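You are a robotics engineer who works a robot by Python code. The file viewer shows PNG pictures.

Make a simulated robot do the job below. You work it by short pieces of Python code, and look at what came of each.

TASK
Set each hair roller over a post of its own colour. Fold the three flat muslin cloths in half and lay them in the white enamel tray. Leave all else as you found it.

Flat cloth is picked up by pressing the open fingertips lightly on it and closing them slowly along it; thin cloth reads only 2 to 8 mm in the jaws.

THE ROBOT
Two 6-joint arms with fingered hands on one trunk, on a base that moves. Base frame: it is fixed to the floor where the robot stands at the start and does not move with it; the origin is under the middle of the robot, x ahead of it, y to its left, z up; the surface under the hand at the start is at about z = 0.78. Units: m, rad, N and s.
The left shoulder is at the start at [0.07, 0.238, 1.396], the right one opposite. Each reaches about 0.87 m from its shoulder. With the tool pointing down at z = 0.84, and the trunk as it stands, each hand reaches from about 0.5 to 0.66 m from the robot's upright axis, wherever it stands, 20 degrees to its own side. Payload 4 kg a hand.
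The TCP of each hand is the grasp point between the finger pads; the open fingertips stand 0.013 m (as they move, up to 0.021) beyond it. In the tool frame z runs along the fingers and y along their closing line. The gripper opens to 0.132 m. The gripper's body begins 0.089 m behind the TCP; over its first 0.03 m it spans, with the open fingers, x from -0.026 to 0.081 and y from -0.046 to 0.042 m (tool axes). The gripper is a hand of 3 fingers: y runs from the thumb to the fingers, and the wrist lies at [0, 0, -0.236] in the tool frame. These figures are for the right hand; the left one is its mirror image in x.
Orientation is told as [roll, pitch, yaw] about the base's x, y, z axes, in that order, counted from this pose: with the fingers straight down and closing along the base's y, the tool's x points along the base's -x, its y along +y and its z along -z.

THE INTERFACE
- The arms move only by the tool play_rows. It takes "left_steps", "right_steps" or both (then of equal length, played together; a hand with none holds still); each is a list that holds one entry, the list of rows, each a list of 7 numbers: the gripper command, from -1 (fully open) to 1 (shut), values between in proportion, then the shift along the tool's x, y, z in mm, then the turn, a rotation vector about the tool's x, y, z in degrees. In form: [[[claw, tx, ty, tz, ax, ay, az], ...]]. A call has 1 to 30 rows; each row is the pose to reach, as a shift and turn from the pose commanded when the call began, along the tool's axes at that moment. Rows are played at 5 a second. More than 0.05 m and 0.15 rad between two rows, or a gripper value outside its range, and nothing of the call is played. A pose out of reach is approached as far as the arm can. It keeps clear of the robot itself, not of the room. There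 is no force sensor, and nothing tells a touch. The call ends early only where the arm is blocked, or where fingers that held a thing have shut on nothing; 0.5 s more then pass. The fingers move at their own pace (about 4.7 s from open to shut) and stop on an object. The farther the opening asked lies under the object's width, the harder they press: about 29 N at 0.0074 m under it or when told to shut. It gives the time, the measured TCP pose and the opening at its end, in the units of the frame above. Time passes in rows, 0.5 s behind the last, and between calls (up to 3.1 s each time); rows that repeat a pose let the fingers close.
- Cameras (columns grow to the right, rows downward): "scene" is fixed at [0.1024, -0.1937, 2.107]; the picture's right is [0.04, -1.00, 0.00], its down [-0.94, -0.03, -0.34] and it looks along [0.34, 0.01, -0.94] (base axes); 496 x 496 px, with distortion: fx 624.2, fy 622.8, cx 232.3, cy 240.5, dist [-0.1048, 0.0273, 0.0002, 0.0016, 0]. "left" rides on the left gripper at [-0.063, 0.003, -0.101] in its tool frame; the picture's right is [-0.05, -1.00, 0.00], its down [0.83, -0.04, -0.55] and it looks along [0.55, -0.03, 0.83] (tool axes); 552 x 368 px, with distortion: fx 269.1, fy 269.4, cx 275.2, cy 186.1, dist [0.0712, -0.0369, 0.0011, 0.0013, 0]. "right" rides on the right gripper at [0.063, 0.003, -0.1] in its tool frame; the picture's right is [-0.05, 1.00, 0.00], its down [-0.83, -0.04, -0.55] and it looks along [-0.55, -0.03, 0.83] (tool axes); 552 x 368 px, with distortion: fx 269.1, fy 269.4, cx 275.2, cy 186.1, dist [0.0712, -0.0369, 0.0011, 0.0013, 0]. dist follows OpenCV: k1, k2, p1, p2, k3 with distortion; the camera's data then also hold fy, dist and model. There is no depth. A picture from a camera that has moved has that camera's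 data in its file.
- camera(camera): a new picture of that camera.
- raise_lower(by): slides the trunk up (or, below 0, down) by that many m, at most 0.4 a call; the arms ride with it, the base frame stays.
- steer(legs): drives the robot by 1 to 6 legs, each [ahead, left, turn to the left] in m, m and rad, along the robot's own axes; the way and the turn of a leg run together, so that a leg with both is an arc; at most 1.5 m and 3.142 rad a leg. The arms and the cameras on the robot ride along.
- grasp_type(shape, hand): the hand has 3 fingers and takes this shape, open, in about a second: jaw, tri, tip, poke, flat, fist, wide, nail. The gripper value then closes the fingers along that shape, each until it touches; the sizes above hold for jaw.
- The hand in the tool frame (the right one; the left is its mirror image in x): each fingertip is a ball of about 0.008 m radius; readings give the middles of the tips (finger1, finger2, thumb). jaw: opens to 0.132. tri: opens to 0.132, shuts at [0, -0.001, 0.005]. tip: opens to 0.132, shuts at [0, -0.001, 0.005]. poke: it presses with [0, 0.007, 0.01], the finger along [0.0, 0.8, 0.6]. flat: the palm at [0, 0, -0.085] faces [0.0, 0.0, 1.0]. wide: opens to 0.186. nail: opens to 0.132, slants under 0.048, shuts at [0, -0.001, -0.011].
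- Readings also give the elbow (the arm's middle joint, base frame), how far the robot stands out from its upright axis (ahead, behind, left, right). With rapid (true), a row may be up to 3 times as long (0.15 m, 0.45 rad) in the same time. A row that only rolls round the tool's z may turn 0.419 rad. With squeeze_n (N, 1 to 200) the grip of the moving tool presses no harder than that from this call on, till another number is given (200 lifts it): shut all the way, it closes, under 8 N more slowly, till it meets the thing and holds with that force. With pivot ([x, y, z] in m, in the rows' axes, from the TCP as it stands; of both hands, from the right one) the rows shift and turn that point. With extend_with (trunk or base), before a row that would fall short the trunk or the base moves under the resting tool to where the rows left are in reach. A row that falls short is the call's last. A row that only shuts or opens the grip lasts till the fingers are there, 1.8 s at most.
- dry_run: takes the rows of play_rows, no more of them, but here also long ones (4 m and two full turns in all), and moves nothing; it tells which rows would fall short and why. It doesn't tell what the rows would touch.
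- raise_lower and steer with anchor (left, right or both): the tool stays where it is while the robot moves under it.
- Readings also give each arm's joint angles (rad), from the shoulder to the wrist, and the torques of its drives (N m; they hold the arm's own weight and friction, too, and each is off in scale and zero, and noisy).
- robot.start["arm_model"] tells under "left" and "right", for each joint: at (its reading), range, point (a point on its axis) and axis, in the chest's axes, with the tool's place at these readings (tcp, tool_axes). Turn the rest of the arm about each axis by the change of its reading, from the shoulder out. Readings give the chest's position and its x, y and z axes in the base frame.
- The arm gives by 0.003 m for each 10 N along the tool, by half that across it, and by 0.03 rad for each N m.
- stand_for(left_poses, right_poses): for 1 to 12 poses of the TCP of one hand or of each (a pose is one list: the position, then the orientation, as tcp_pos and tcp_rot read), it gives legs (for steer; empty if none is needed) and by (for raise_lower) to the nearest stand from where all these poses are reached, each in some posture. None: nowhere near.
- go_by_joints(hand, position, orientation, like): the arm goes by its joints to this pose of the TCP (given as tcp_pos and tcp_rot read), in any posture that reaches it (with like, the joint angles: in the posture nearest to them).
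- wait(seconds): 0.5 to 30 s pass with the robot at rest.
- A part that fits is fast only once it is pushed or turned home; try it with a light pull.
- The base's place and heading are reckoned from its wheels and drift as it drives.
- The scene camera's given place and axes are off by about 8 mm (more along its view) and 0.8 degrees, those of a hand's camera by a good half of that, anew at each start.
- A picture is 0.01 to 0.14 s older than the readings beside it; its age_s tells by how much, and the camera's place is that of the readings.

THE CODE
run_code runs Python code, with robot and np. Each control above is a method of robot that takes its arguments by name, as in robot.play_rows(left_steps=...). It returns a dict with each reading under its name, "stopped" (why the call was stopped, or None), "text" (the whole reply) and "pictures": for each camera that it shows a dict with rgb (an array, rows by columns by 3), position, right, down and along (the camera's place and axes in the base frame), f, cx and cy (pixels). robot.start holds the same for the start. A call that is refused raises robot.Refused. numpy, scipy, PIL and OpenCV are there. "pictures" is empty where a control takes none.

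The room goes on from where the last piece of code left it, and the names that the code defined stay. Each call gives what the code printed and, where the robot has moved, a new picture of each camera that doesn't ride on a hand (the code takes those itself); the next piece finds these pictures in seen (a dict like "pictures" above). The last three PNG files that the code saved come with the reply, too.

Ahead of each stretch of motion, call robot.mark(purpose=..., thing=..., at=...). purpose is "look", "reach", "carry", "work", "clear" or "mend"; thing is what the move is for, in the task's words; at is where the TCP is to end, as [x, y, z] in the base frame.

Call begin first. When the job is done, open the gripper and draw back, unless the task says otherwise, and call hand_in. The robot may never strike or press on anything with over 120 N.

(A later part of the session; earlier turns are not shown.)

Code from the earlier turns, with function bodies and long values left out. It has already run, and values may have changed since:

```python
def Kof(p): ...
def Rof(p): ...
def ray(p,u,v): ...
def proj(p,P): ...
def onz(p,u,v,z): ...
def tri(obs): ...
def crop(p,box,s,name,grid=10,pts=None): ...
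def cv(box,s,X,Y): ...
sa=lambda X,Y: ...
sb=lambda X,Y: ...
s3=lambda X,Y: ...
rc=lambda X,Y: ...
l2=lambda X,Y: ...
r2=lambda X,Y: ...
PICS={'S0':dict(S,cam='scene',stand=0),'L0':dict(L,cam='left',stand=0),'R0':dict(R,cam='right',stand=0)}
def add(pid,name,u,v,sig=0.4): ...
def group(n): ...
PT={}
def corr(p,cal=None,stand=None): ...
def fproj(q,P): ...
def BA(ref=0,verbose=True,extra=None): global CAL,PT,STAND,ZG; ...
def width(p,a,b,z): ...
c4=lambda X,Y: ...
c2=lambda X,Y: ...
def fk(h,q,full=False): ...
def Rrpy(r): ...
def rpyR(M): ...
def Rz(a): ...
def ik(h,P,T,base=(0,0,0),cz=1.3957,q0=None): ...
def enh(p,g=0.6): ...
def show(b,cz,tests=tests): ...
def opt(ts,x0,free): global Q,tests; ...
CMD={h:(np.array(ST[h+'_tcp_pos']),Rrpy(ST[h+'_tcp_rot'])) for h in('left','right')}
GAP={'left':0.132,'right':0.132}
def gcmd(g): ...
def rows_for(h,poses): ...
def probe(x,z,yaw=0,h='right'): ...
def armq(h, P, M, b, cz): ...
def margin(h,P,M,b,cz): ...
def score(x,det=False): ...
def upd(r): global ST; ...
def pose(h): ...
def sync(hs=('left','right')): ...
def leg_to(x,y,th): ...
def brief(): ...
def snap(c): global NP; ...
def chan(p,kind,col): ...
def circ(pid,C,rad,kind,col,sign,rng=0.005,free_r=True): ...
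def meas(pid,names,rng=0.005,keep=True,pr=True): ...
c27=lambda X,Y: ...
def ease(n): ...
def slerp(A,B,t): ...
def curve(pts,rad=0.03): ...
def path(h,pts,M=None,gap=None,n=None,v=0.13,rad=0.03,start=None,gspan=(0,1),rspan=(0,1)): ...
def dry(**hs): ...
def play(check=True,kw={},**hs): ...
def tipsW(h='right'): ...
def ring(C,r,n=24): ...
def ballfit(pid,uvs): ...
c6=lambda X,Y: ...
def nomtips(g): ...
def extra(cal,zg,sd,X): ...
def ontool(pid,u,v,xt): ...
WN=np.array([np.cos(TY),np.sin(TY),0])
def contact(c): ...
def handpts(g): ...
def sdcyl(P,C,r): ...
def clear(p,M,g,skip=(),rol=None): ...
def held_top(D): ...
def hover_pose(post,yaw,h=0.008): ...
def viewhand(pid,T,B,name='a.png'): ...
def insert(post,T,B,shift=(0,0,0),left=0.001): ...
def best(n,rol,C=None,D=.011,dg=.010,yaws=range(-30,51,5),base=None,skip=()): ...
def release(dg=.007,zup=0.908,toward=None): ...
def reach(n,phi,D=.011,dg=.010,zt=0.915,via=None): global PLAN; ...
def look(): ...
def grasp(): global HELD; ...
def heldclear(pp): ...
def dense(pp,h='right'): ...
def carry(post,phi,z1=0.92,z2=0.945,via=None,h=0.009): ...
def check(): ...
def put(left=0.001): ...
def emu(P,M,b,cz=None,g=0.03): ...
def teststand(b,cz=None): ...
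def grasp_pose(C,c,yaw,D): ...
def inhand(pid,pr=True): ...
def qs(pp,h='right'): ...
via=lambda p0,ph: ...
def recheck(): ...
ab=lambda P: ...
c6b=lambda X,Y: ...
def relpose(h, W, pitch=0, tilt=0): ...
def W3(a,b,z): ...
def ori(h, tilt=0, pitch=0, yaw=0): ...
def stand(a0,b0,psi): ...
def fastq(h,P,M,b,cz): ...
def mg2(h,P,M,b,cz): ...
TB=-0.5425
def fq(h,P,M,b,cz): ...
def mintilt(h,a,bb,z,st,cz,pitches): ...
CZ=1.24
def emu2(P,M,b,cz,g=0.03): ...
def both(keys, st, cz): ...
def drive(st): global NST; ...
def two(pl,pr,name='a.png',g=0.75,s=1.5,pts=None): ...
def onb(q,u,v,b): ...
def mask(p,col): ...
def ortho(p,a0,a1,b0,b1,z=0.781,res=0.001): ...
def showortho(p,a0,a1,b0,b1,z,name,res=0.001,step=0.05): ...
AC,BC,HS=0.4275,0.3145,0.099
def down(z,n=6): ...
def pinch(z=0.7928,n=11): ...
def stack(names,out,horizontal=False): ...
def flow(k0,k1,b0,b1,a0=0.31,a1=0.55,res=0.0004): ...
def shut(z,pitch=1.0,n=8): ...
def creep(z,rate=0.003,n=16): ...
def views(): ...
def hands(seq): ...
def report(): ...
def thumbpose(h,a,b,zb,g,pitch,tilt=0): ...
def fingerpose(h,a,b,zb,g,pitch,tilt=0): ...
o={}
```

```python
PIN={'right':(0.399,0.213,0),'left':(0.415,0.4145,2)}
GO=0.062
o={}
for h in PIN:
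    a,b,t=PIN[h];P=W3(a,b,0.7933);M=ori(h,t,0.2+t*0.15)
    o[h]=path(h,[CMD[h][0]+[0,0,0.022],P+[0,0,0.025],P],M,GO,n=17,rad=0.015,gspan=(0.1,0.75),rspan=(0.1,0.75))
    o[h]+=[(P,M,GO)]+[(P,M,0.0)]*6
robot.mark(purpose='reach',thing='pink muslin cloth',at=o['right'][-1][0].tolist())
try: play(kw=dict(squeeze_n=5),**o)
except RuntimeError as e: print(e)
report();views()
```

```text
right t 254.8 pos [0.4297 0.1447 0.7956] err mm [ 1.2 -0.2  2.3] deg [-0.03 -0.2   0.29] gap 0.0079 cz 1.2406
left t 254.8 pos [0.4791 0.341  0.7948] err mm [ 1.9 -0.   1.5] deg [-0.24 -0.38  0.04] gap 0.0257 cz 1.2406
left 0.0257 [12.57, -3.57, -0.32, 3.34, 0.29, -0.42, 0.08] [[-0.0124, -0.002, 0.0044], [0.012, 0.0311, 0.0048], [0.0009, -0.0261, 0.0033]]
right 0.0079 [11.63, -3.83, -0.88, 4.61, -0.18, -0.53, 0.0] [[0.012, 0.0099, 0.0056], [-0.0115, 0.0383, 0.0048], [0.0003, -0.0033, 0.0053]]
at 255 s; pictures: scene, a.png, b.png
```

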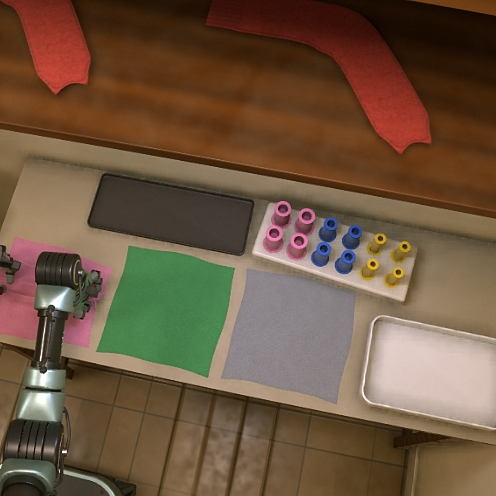

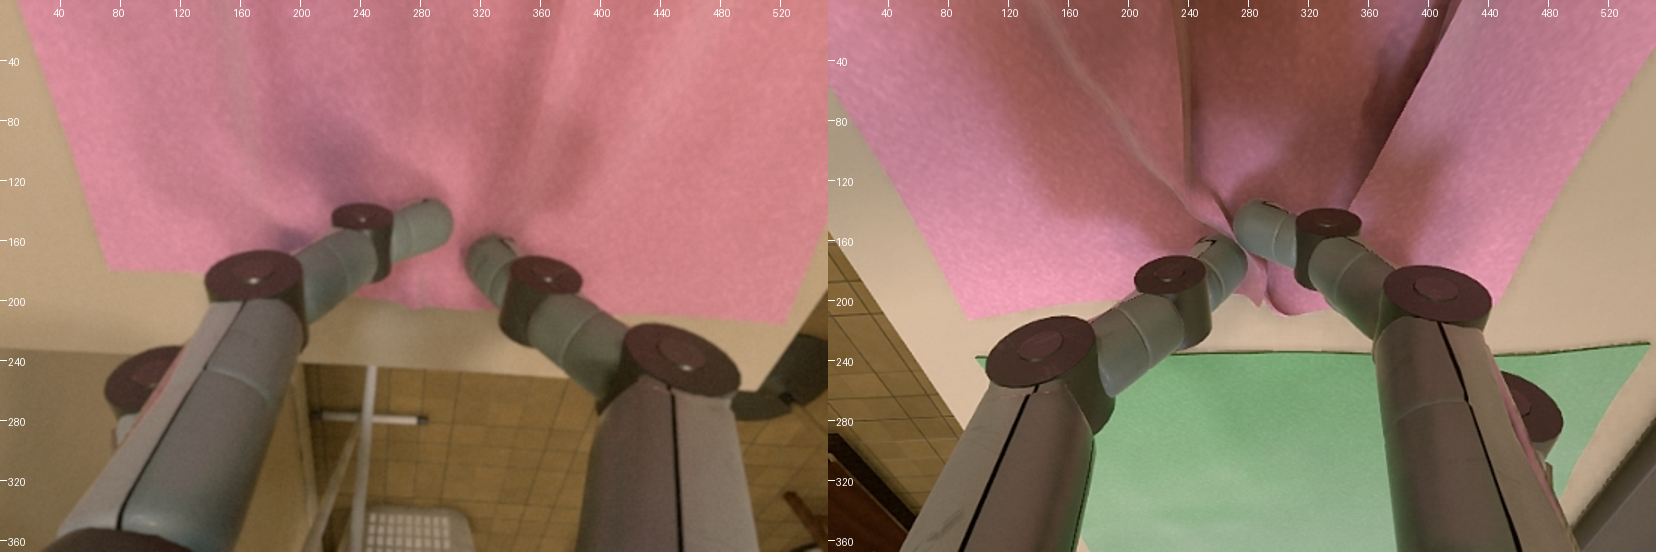

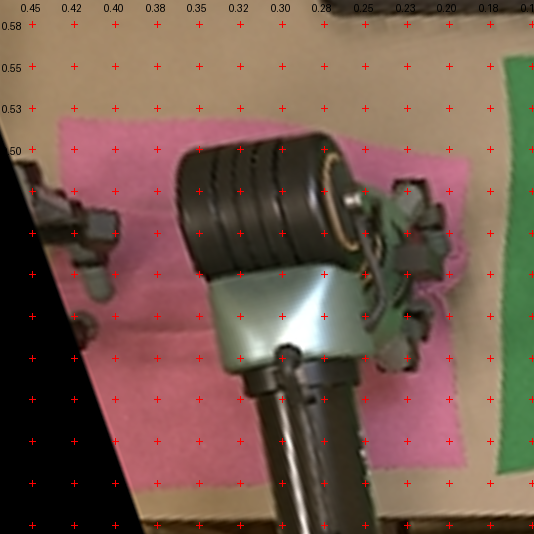

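```python
a,b,t=PIN['left'];M=ori('left',0.6,0.0)
rows=[(W3(a+0.001,b,0.7940),M,0.046),(W3(a+0.001,b,0.7938),M,0.046)]+[(W3(a+0.001,b+0.0003*(k%2),0.7938),M,max(0,0.046-0.0033*k)) for k in range(1,17)]
robot.mark(purpose='work',thing='pink muslin cloth',at=rows[-1][0].tolist())
try: play(kw=dict(squeeze_n=5),left=rows)
except RuntimeError as e: print(e)
report();views()
```

```text
left t 260.0 pos [0.4797 0.341  0.7945] err mm [1.5 0.1 0.7] deg [-0.27 -0.36 -0.1 ] gap 0.0252 cz 1.2406
left 0.0252 [13.34, -3.41, -0.43, 3.71, 0.22, -0.65, 0.1] [[-0.0124, 0.0168, 0.0044], [0.0122, 0.0237, 0.0049], [0.0001, -0.0159, 0.0028]]
right 0.0079 [11.67, -3.76, -0.86, 4.45, -0.14, -0.46, 0.01] [[0.012, 0.0099, 0.0056], [-0.0115, 0.0373, 0.0053], [0.0002, -0.0035, 0.0041]]
at 260 s; pictures: scene, a.png, b.png
```

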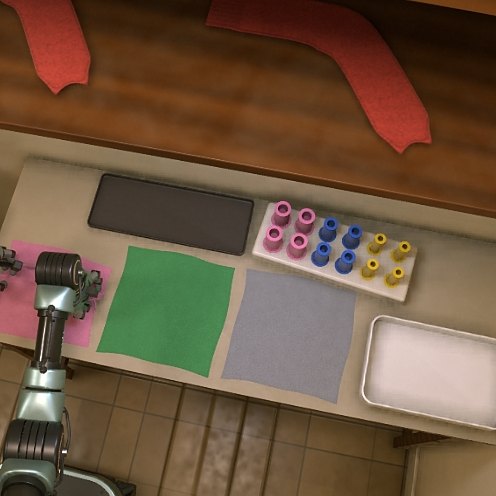

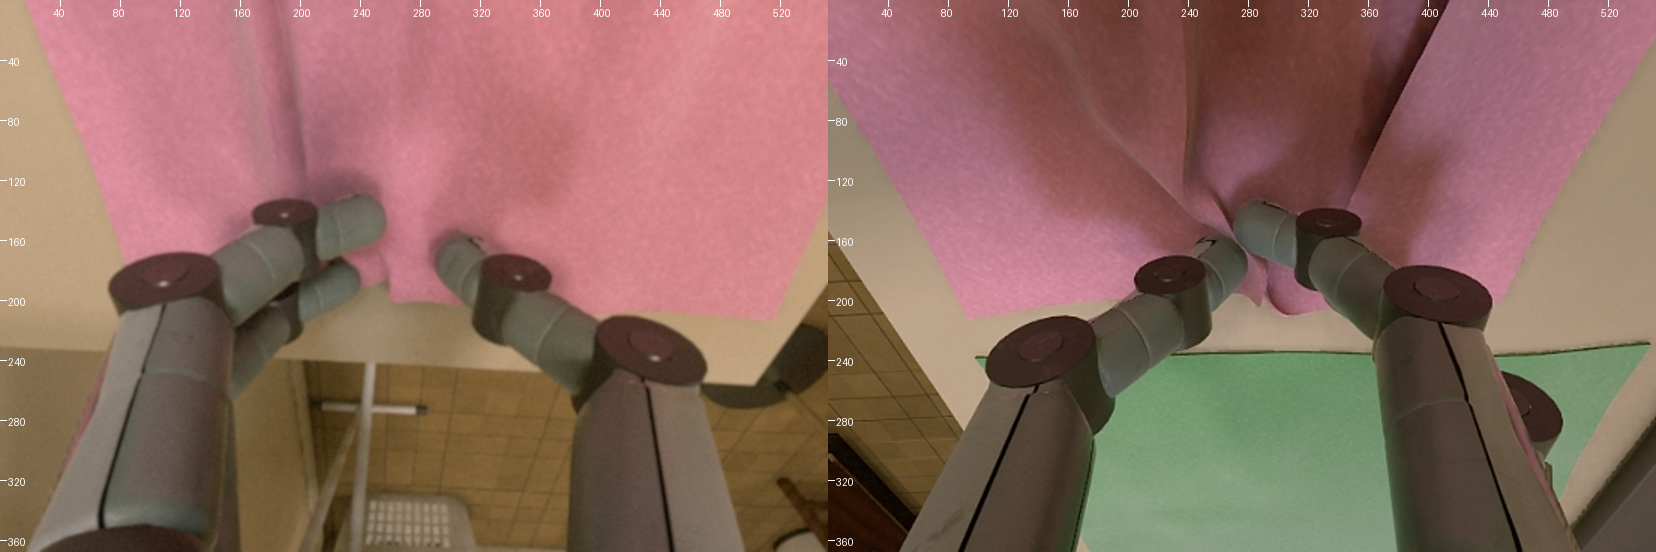

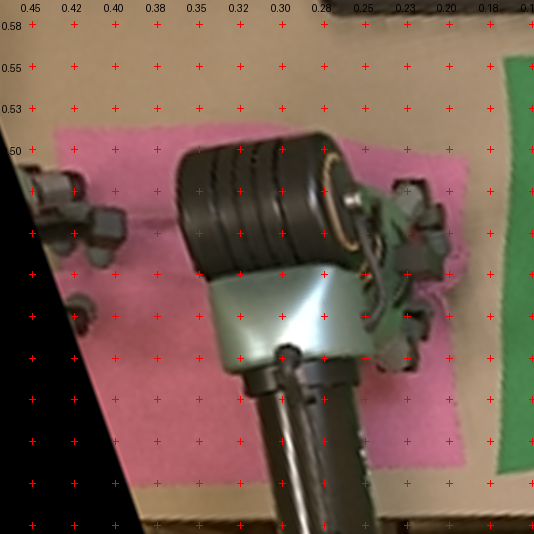

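```python
M=ori('left',0.5,0.0);a=0.417
def Lrow(z,g): return (W3(a,b,z),M,g)
rows=[Lrow(0.800,0.026),Lrow(0.805,0.034),Lrow(0.806,0.042),Lrow(0.805,0.05),Lrow(0.802,0.05),Lrow(0.796,0.05),Lrow(0.7925,0.05)]+[Lrow(0.7925,0.05-0.0033*k) for k in range(1,6)]
try: play(kw=dict(squeeze_n=200),left=rows)
except RuntimeError as e: print(e)
report();views()
```

```text
left t 264.3 pos [0.4806 0.3407 0.7938] err mm [ 1.4 -0.   1.3] deg [ 0.05 -0.3   0.01] gap 0.0245 cz 1.2406
left 0.0245 [13.05, -3.47, -0.35, 3.64, 0.19, -0.5, 0.1] [[-0.0122, 0.0184, 0.0033], [0.0122, 0.0167, 0.0036], [0.0, -0.0169, 0.0022]]
right 0.0079 [12.11, -3.64, -0.79, 4.05, -0.09, -0.57, 0.03] [[0.012, 0.0099, 0.0056], [-0.0115, 0.0373, 0.0053], [0.0006, -0.0016, 0.0041]]
at 264 s; pictures: scene, a.png, b.png
```

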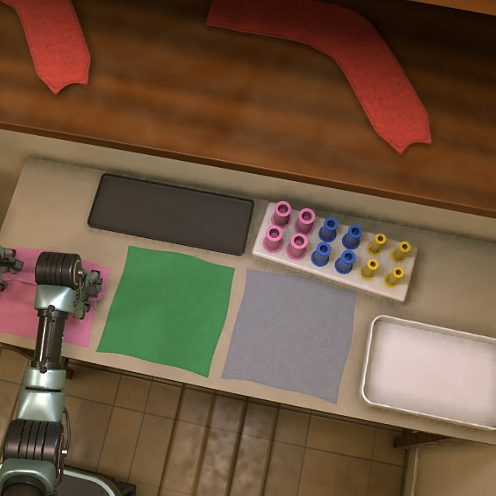

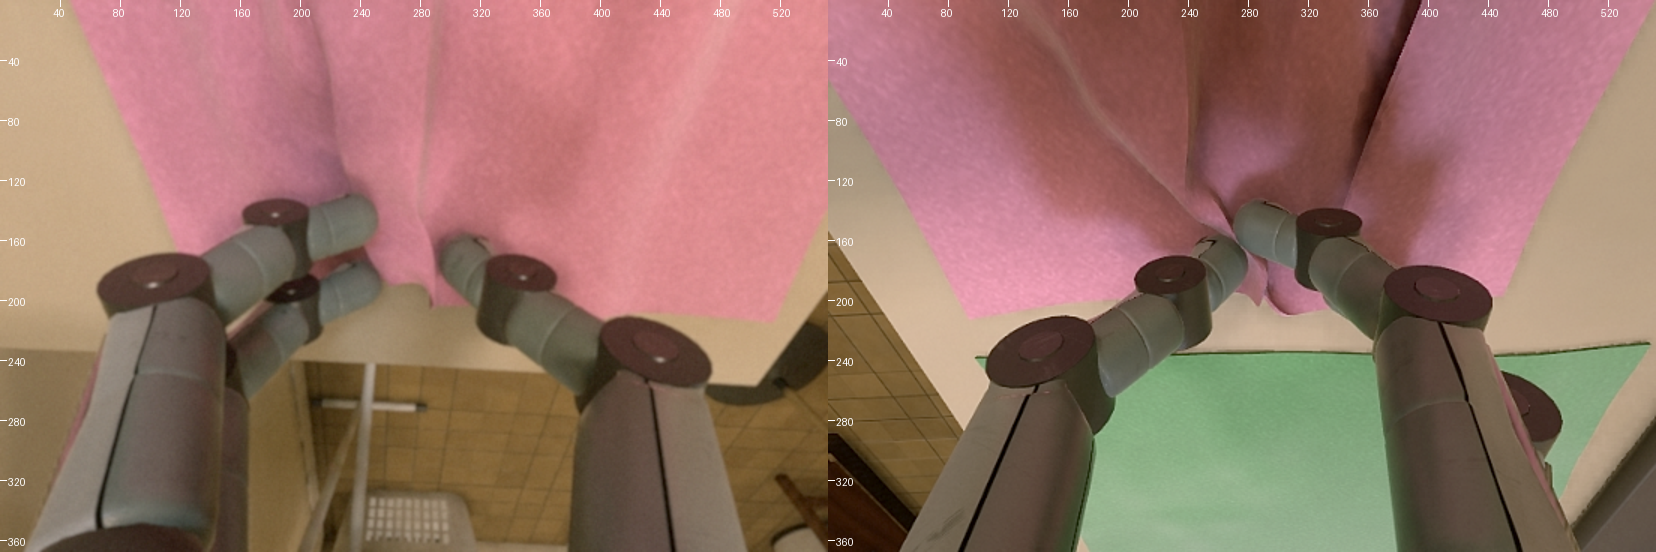

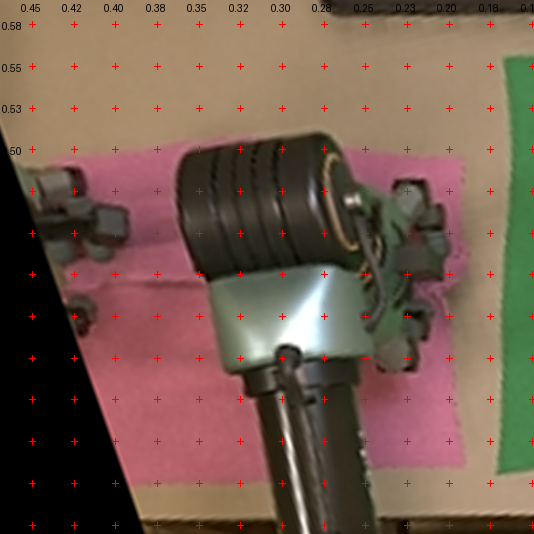

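```python
gs=[0.0335,0.030,0.026,0.022,0.018,0.014,0.009,0.004,0,0,0]
zs=[0.7925,0.7925,0.7927,0.793,0.7934,0.7938,0.7942,0.7946,0.795,0.7953,0.7956]
pR,MR=CMD['right']
L_=[Lrow(z,g) for z,g in zip(zs,gs)];R_=[(np.r_[pR[:2],max(z,0.7933)],MR,0.0) for z in zs]
try: play(kw=dict(squeeze_n=200),left=L_,right=R_)
except RuntimeError as e: print(e)
report();views()
```

```text
left t 267.7 pos [0.4794 0.3408 0.7948] err mm [ 0.2  0.1 -0.8] deg [ 0.21 -0.03  0.01] gap 0.0056 cz 1.2405
right t 267.7 pos [0.429  0.1452 0.7962] err mm [0.5 0.3 0.6] deg [0.13 0.07 0.29] gap 0.0002 cz 1.2405
left 0.0056 [14.86, -4.29, -0.37, 4.33, 0.26, -0.35, 0.11] [[-0.0123, 0.0071, 0.003], [0.0121, 0.0067, 0.0027], [0.0001, -0.0042, -0.0004]]
right 0.0002 [12.98, -4.23, -0.91, 5.41, -0.26, -0.2, -0.05] [[0.0129, 0.0064, 0.005], [-0.0122, 0.0207, 0.0031], [-0.0002, 0.0068, -0.0007]]
at 268 s; pictures: scene, a.png, b.png
```

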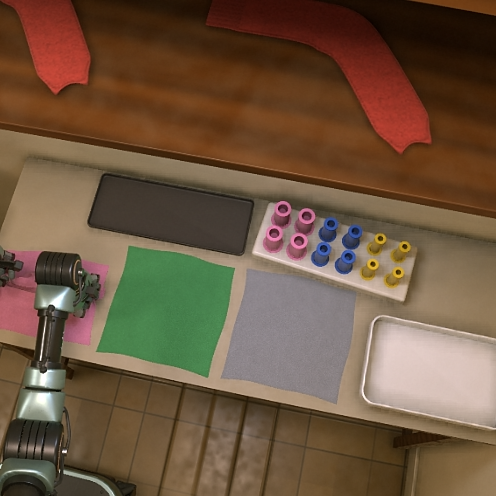

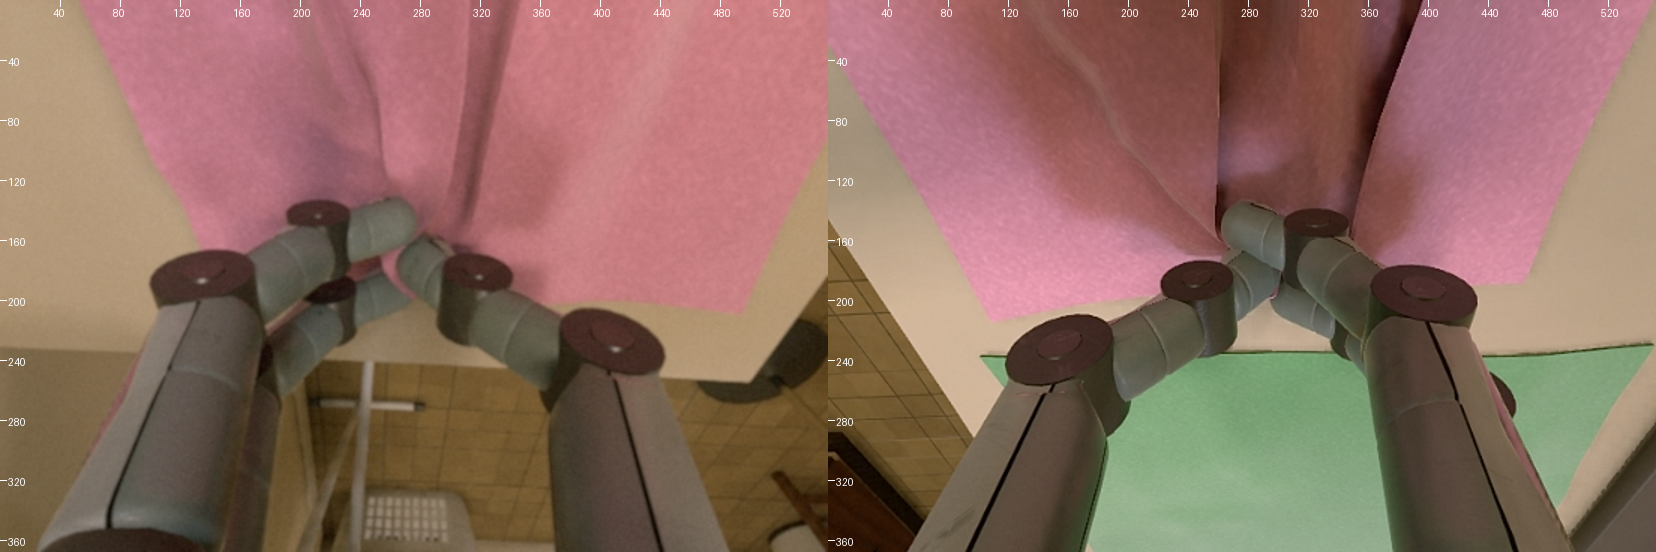

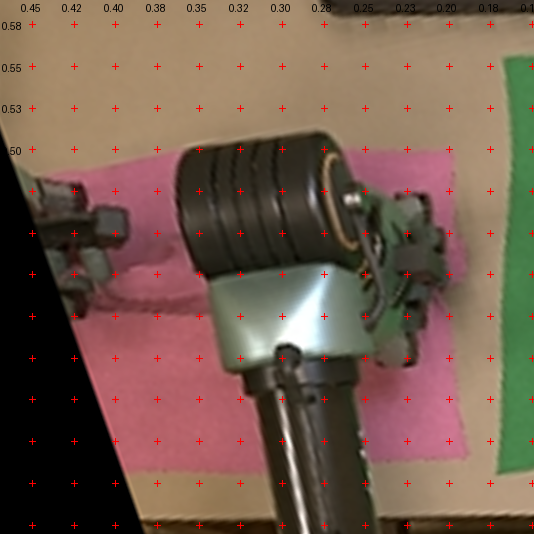

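```python
robot.mark(purpose='work',thing='pink muslin cloth',at=(CMD['right'][0]+[0,0,0.03]).tolist())
o={}
for h in CMD:
    p,M=CMD[h];o[h]=path(h,[p+[0,0,0.03]+WN*0.006],ori(h,2,0),0.0,n=7)
try: play(**o)
except RuntimeError as e: print(e)
report();views()
```

```text
left t 269.5 pos [0.4853 0.3396 0.8248] err mm [ 0.2 -0.1 -0.8] deg [-0.12  0.02  0.01] gap 0.0045 cz 1.2406
right t 269.5 pos [0.4346 0.144  0.8249] err mm [ 0.2  0.1 -0.7] deg [ 0.12 -0.02  0.29] gap 0.0 cz 1.2406
left 0.0045 [16.31, -4.14, -0.31, 5.07, 0.16, 0.11, 0.1] [[-0.0123, 0.0071, 0.003], [0.0116, 0.0043, 0.0034], [0.0001, -0.0042, -0.0004]]
right 0.0 [15.54, -3.79, -0.91, 6.06, 0.0, -0.01, 0.01] [[0.0129, 0.0064, 0.005], [-0.0122, 0.0207, 0.0031], [-0.0002, 0.0068, -0.0007]]
at 272 s; pictures: scene, a.png, b.png
```

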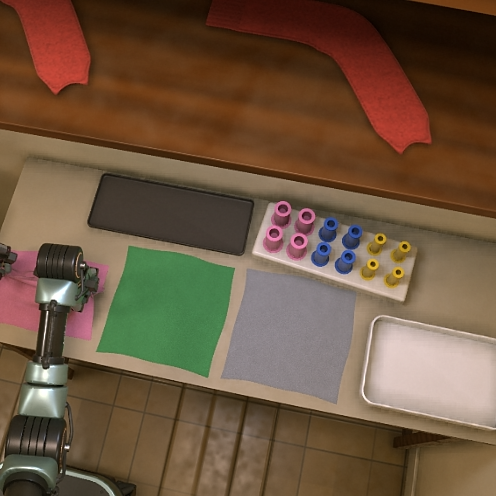

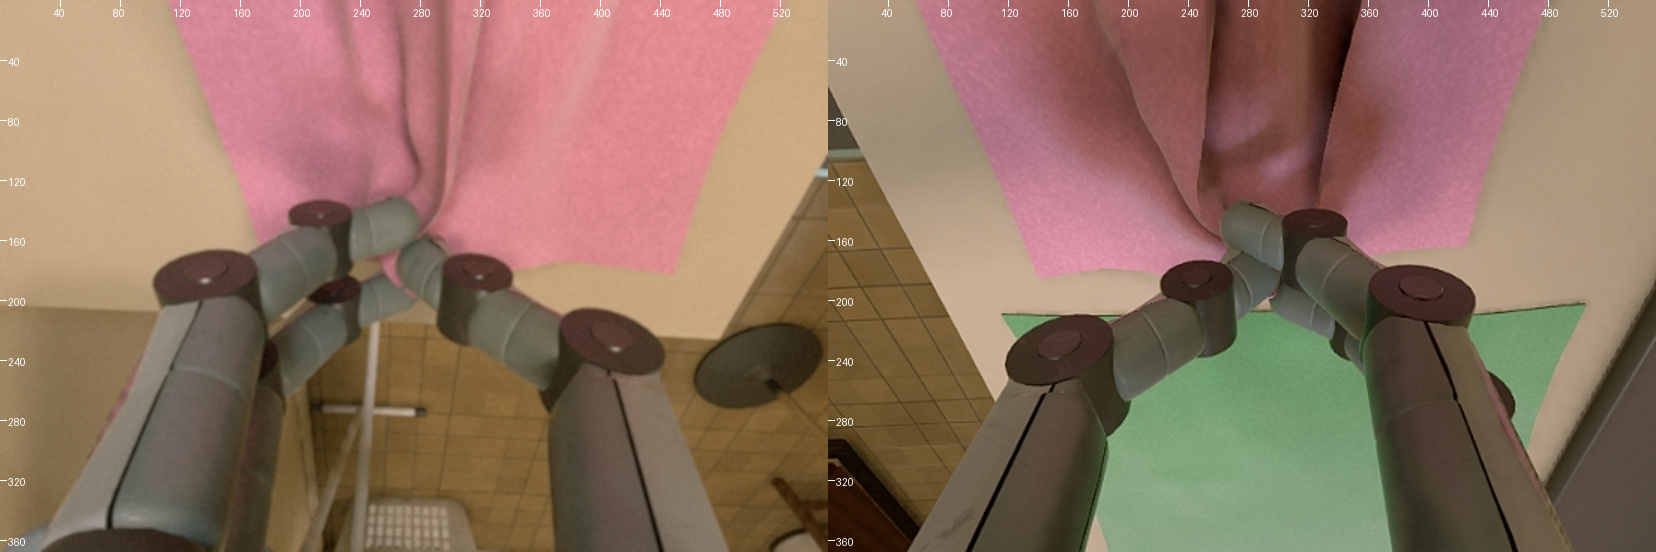

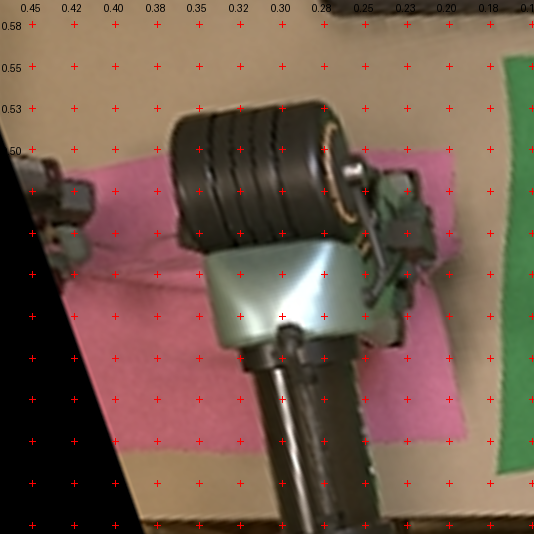

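```python
BC=0.31375;HS=0.1005
robot.mark(purpose='work',thing='pink muslin cloth',at=W3(0.475,BC-HS,0.955).tolist())
o={}
for h,s in(('right',-1),('left',1)):
    o[h]=path(h,[W3(0.428,BC+s*HS,0.89),W3(0.475,BC+s*HS,0.955)],ori(h,4,12),0.0,n=14,rad=0.04,rspan=(0.3,1))
try: play(**o)
except RuntimeError as e: print(e)
report()
l=snap('left');r_=snap('right');two(l,r_);s=snap('scene');crop(PICS[s],(0,170,200,370),4,'b.png',20)
```

```text
right t 276.3 pos [0.5048 0.133  0.9542] err mm [ 1.3  0.3 -0.8] deg [0.28 0.42 0.12] gap 0.0 cz 1.2406
left t 276.3 pos [0.5368 0.3314 0.9541] err mm [ 0.4  0.4 -0.9] deg [0.34 0.17 0.14] gap 0.0043 cz 1.2406
left 0.0043 [17.48, -2.74, -0.47, 5.56, 0.28, 0.16, 0.1] [[-0.0123, 0.0071, 0.003], [0.0116, 0.0043, 0.0034], [0.0001, -0.0042, -0.0004]]
right 0.0 [16.97, -3.07, -0.91, 6.03, 0.02, 0.16, 0.0] [[0.0129, 0.0064, 0.005], [-0.0122, 0.0207, 0.0031], [-0.0002, 0.0068, -0.0007]]
at 279 s; pictures: scene, a.png, b.png
```

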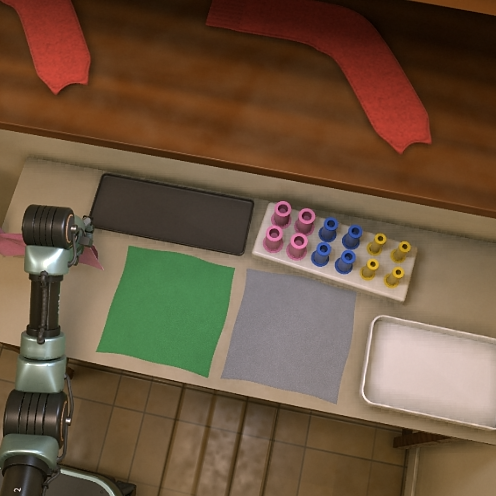

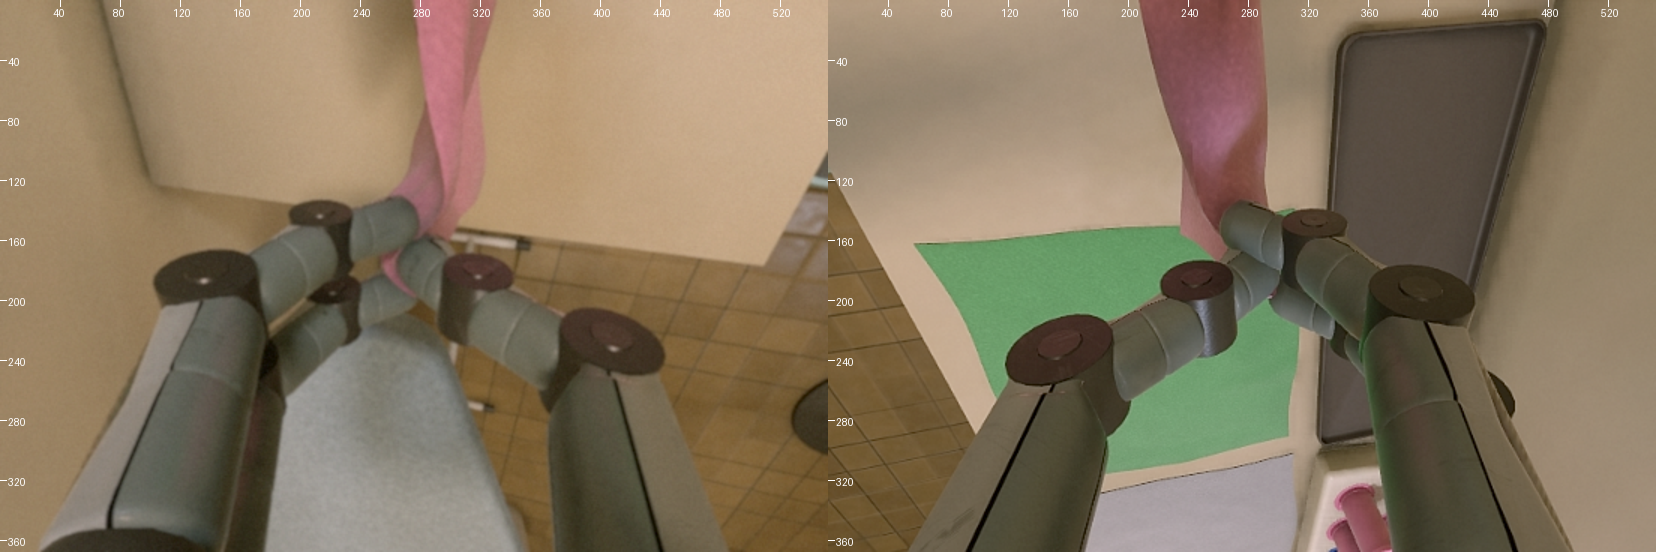

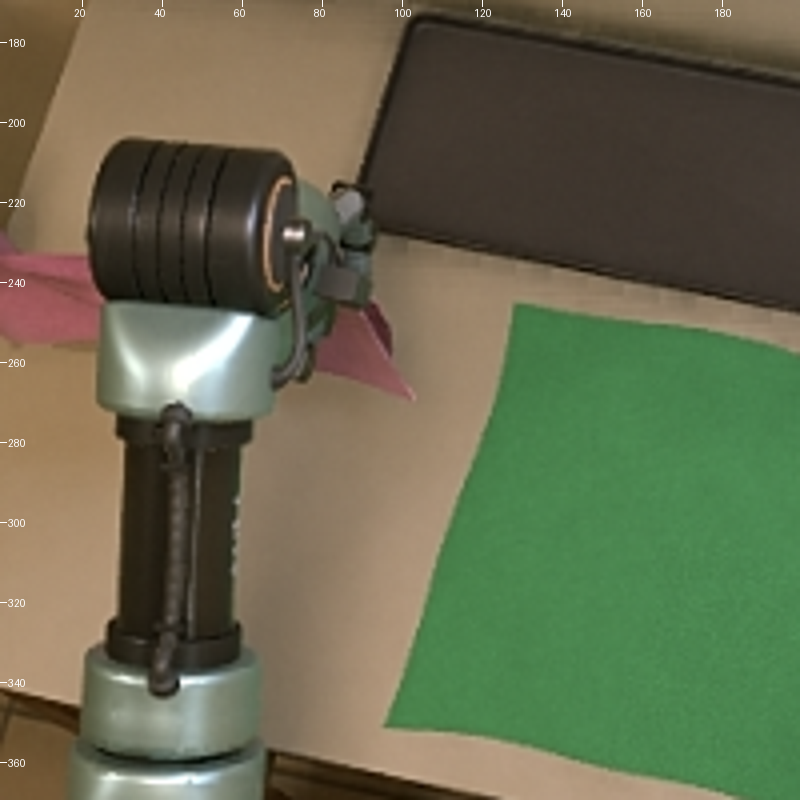

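```python
X,e=tri([(corr(PICS[s]),103,269.3),(corr(PICS[r_]),235,156)]);print(ab(X),e)
crop(enh(PICS[r_],0.7),(190,0,330,220),5,'_0.png',20);crop(enh(PICS[l],0.8),(230,0,370,220),5,'_1.png',20);stack(['_0.png','_1.png'],'a.png',True)
print(onb(corr(PICS[s]),97,258,0.195),onb(corr(PICS[s]),25,255,0.36),onb(corr(PICS[s]),5,255,0.40))
```

```text
[0.468  0.1864 0.8562] [array([-0.1,  0.2]), array([0.5, 0.1])]
[0.4798 0.195  0.8927] [0.4611 0.36   0.8625] [0.4497 0.4    0.8697]
at 279 s; pictures: a.png
```

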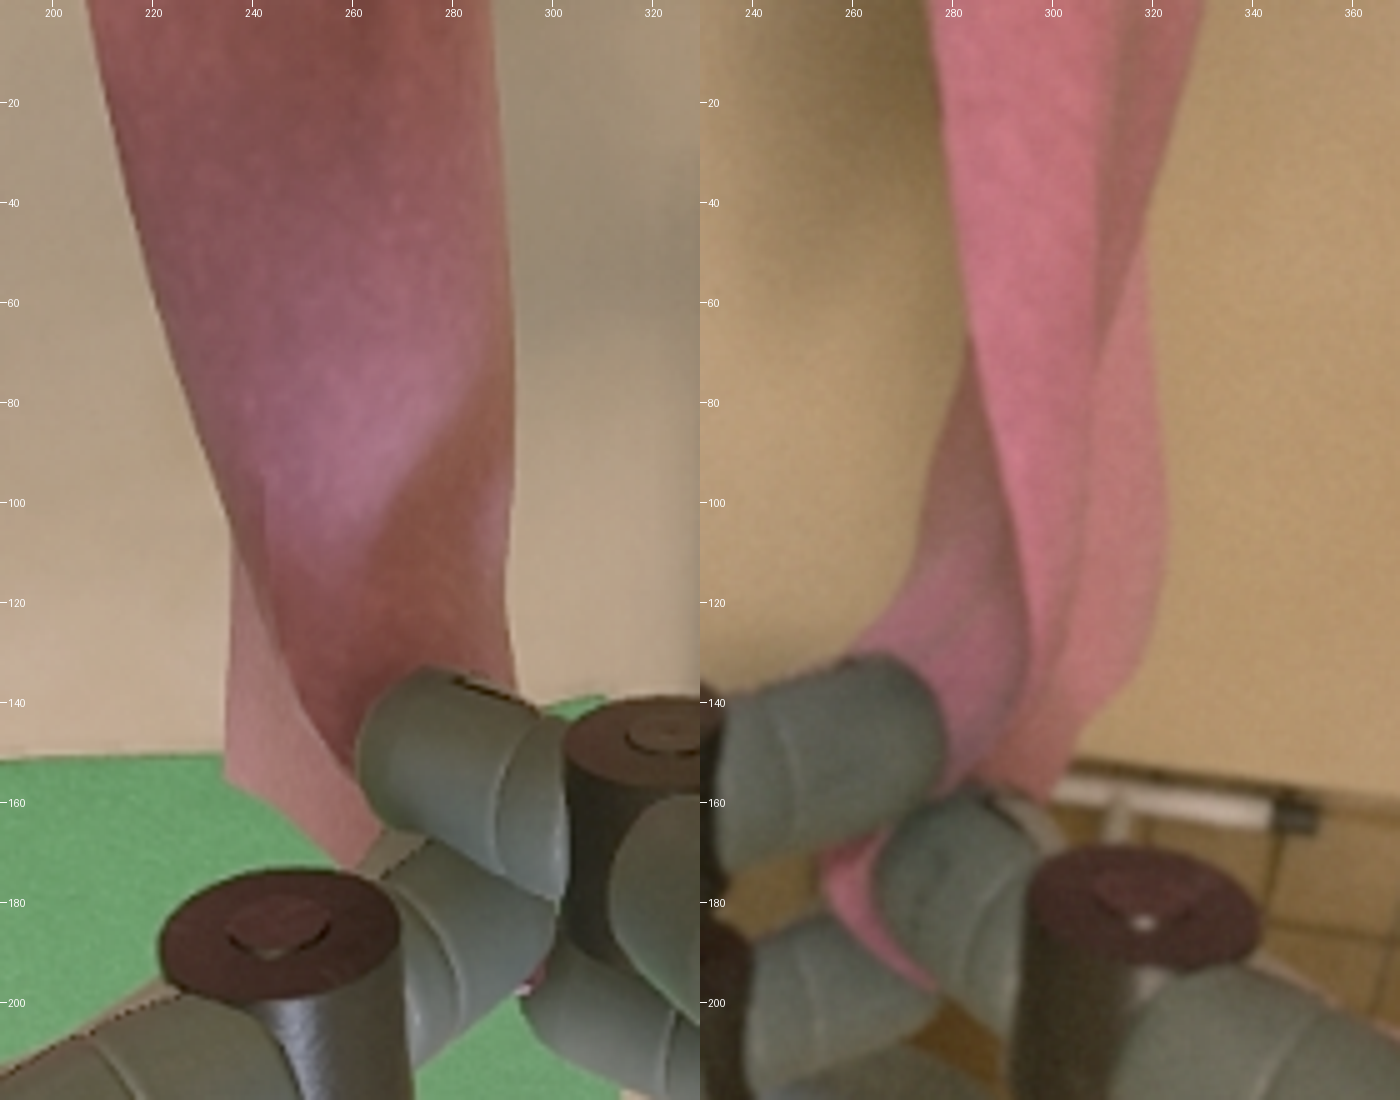

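```python
TST=stand(-0.235,-0.333,-18.5)
both([(0.478,TB,0.955,(0,26),(8,14)),(0.478,TB,0.905,(0,26),(10,14)),(0.43,TB,0.85,(0,20),(12,9)),(0.372,TB,0.802,(0,13),(16,4)),(0.355,TB,0.84,(0,11),(20,2))],TST,CZ)
```

```text
(0.478, 0.955) R [ 1.12 -0.23  0.65 -0.04 -1.33 -0.13] 0.115 L [ 0.95 -0.2   1.02 -0.1  -1.7   0.43] 0.154
(0.478, 0.905) R [ 1.1  -0.23  0.52 -0.04 -1.18 -0.14] 0.073 L [ 0.88 -0.18  0.99 -0.06 -1.58  0.42] 0.151
(0.43, 0.85) R [ 0.92 -0.23  0.72 -0.08 -1.31 -0.16] 0.118 L [ 0.72 -0.2   1.1  -0.02 -1.61  0.42] 0.089
(0.372, 0.802) R [ 0.76 -0.22  0.89 -0.12 -1.44 -0.18] 0.073 L [ 0.54 -0.21  1.25  0.05 -1.62  0.41] 0.024
(0.355, 0.84) R [ 0.73 -0.23  1.06 -0.14 -1.61 -0.2 ] 0.051 L [ 0.51 -0.2   1.4   0.14 -1.75  0.44] 0.023
True
at 282 s; pictures: scene
```

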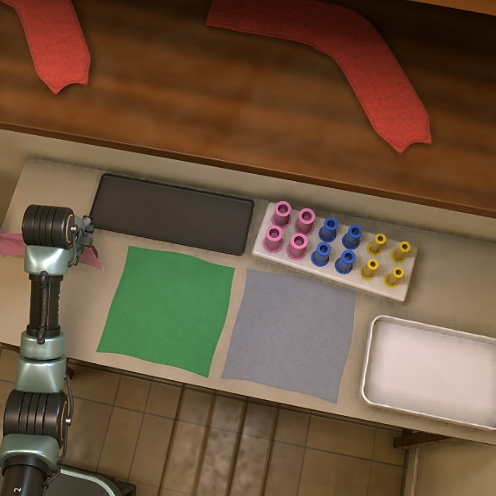

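```python
robot.mark(purpose='carry',thing='pink muslin cloth',at=W3(0.372,TB-HS,0.802).tolist())
drive(TST);brief()
for h in CMD: print(h,ab(pose(h)[0]))
l=snap('left');r_=snap('right');s=snap('scene')
TRAY=[W3(a,b,0.82) for a,b in[(0.507,-0.424),(0.506,-0.655),(0.474,-0.394),(0.349,-0.394),(0.32,-0.423),(0.319,-0.671)]]
two(l,r_,pts=TRAY+[PT['greyFR'],PT['greyNR']]);crop(PICS[s],(300,260,496,460),4,'b.png',20,pts=proj(corr(PICS[s]),np.vstack([tipsW('left'),tipsW('right')])))
```

```text
t 286.0 base a,b [-0.2322 -0.3423] psi -17.28 stopped None
left [ 0.3632 -0.5222  0.9536] [  11.8   -4.  -117.3] gap 0.0043 q [0.908, -0.265, 0.0, 1.11, -0.138, -1.812, 0.145]
right [ 0.2735 -0.7023  0.9542] [  11.8    3.7 -115.8] gap 0.0 q [0.909, -0.237, 0.0, 1.117, -0.117, -1.819, 0.119]
t 286.0 base [-0.2851, -0.2997, -0.466] chest [-0.2794, -0.3007, 1.2405] stopped None
left [ 0.4437 -0.4558  0.9536]
right [ 0.3847 -0.6481  0.9542]
at 288 s; pictures: scene, a.png, b.png
```

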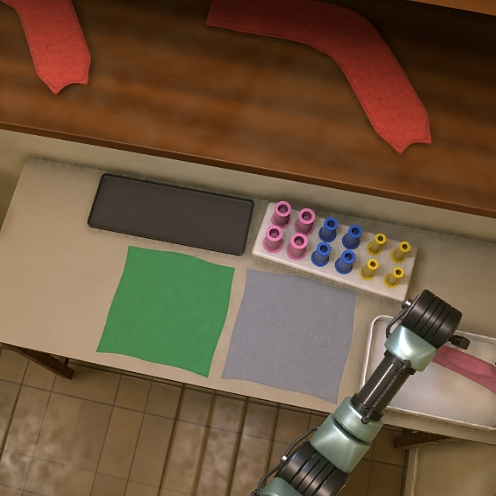

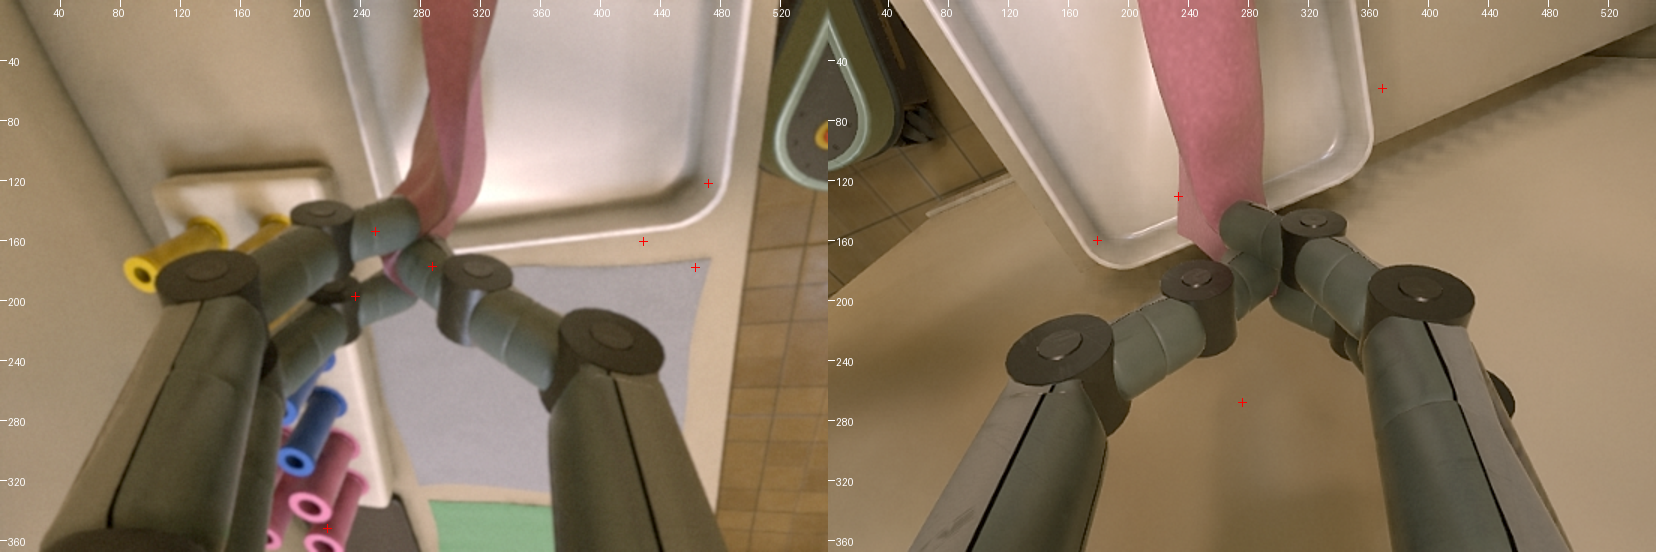

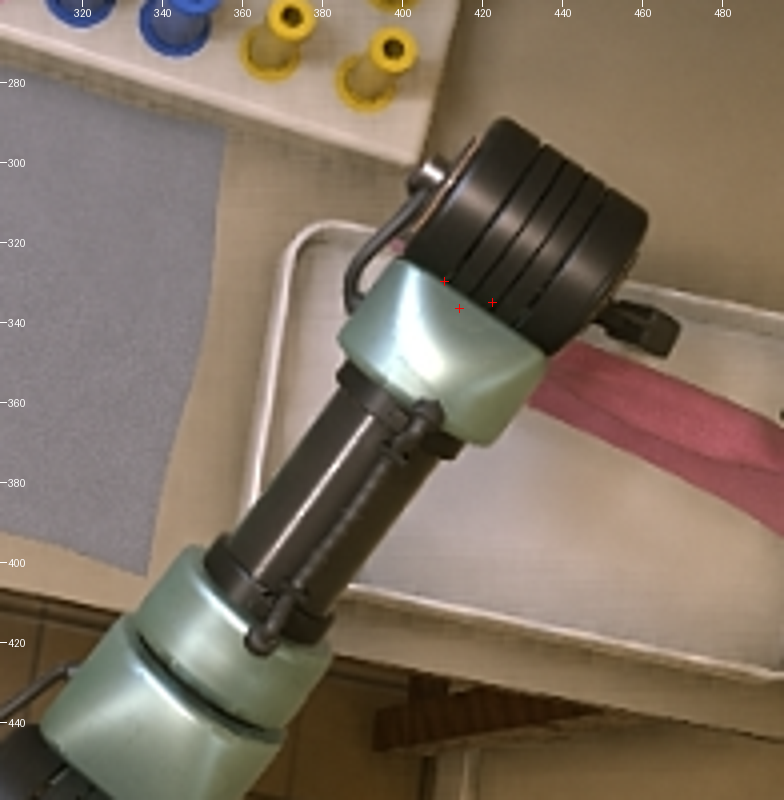

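```python
def trayview(l,r_,z=0.82,name='a.png'):
    showortho(corr(PICS[l]),0.27,0.56,-0.58,-0.34,z,'_0.png',0.0004,0.02);showortho(corr(PICS[r_]),0.27,0.56,-0.76,-0.52,z,'_1.png',0.0004,0.02);stack(['_0.png','_1.png'],name,True)
trayview(l,r_)
c15=lambda X,Y:cv((0,0),1.5,X,Y)
print('wall',[ab(onz(corr(PICS[r_]),*c15(X-828,Y),0.78)) for X,Y in[(1400,133),(1590,57)]])
print('greyNR',ab(onz(corr(PICS[l]),*c15(711,259),0.781)),ab(PT['greyNR']))
```

```text
wall [array([ 0.5339, -0.6997,  0.78  ]), array([ 0.6768, -0.7037,  0.78  ])]
greyNR [ 0.3005 -0.3578  0.781 ] [ 0.3088 -0.3526  0.7809]
at 288 s; pictures: a.png
```

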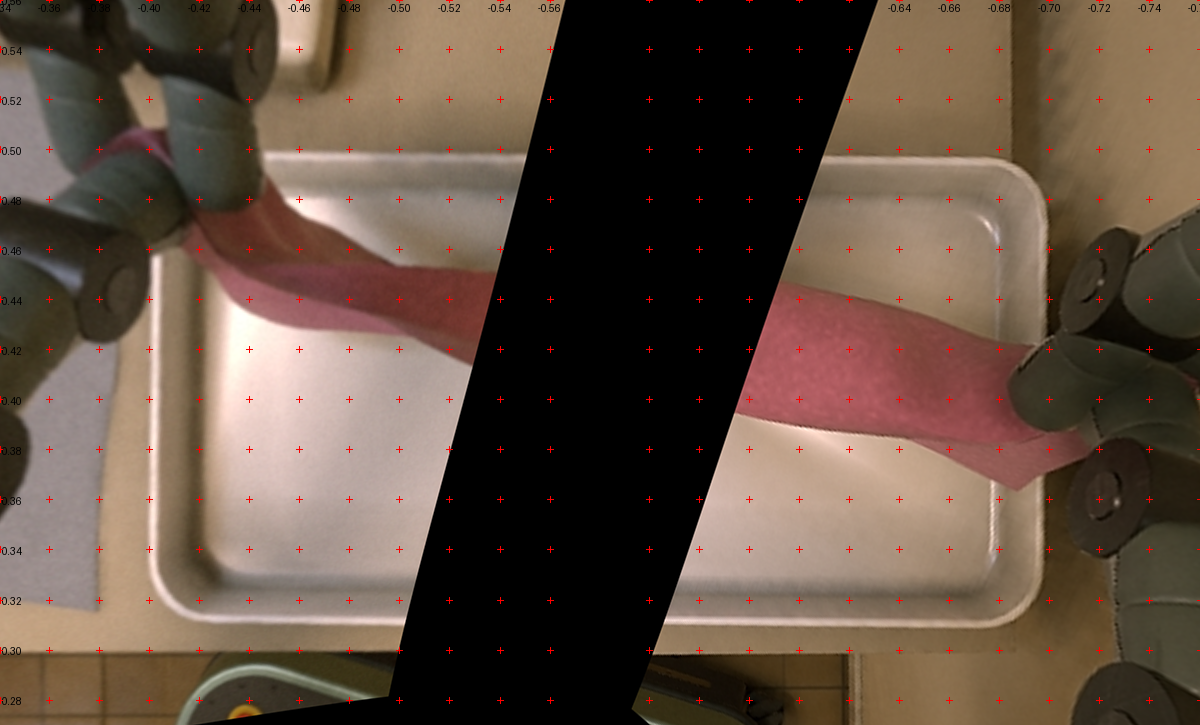

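```python
TB=-0.5495
def keypath(keys,ns):
    # keys: (a,z,(tiltR,pitchR),(tiltL,pitchL),gap); straight pieces, eased at both ends of the whole
    o={}
    for h,s,i in(('right',-1,2),('left',1,3)):
        K=[(*CMD[h],GAP[h])]+[(W3(k[0],TB+s*HS,k[1]),ori(h,*k[i]),k[4]) for k in keys]
        T=np.r_[0,np.cumsum(ns)];N=int(T[-1]);o[h]=[]
        u=np.arange(1,N+1)/N;u=0.6*u+0.4*ease(N)
        for t in u*N:
            j=min(np.searchsorted(T,t,side='left')-1,len(ns)-1);f=(t-T[j])/ns[j];A,B=K[j],K[j+1]
            o[h].append((A[0]+(B[0]-A[0])*f,slerp(A[1],B[1],f),A[2]+(B[2]-A[2])*f))
    return o
o=keypath([(0.462,0.953,(-1,23),(8,13),0),(0.468,0.92,(-1,24),(10,13),0)],[11,5])
play(**o);report()
l=snap('left');r_=snap('right');s=snap('scene');two(l,r_);crop(PICS[s],(340,280,496,440),5,'b.png',20)
```

```text
right t 296.0 pos [ 0.3555 -0.7184  0.9201] err mm [ 0.1 -0.6  0.1] deg [-0.17  0.03  0.01] gap 0.0 cz 1.2405
left t 296.0 pos [ 0.3879 -0.5208  0.92  ] err mm [-0.3 -1.3  0. ] deg [ 0.22 -0.09 -0.18] gap 0.0041 cz 1.2405
left 0.0041 [17.91, -3.37, -0.52, 5.63, 0.24, 0.28, 0.1] [[-0.0122, 0.0059, 0.0031], [0.0116, 0.0043, 0.0034], [0.0001, -0.0042, -0.0004]]
right 0.0 [17.7, -3.64, -0.76, 6.92, -0.12, 0.25, -0.04] [[0.0119, 0.0068, 0.0052], [-0.0122, 0.0207, 0.0031], [-0.0002, 0.0068, -0.0007]]
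at 298 s; pictures: scene, a.png, b.png
```

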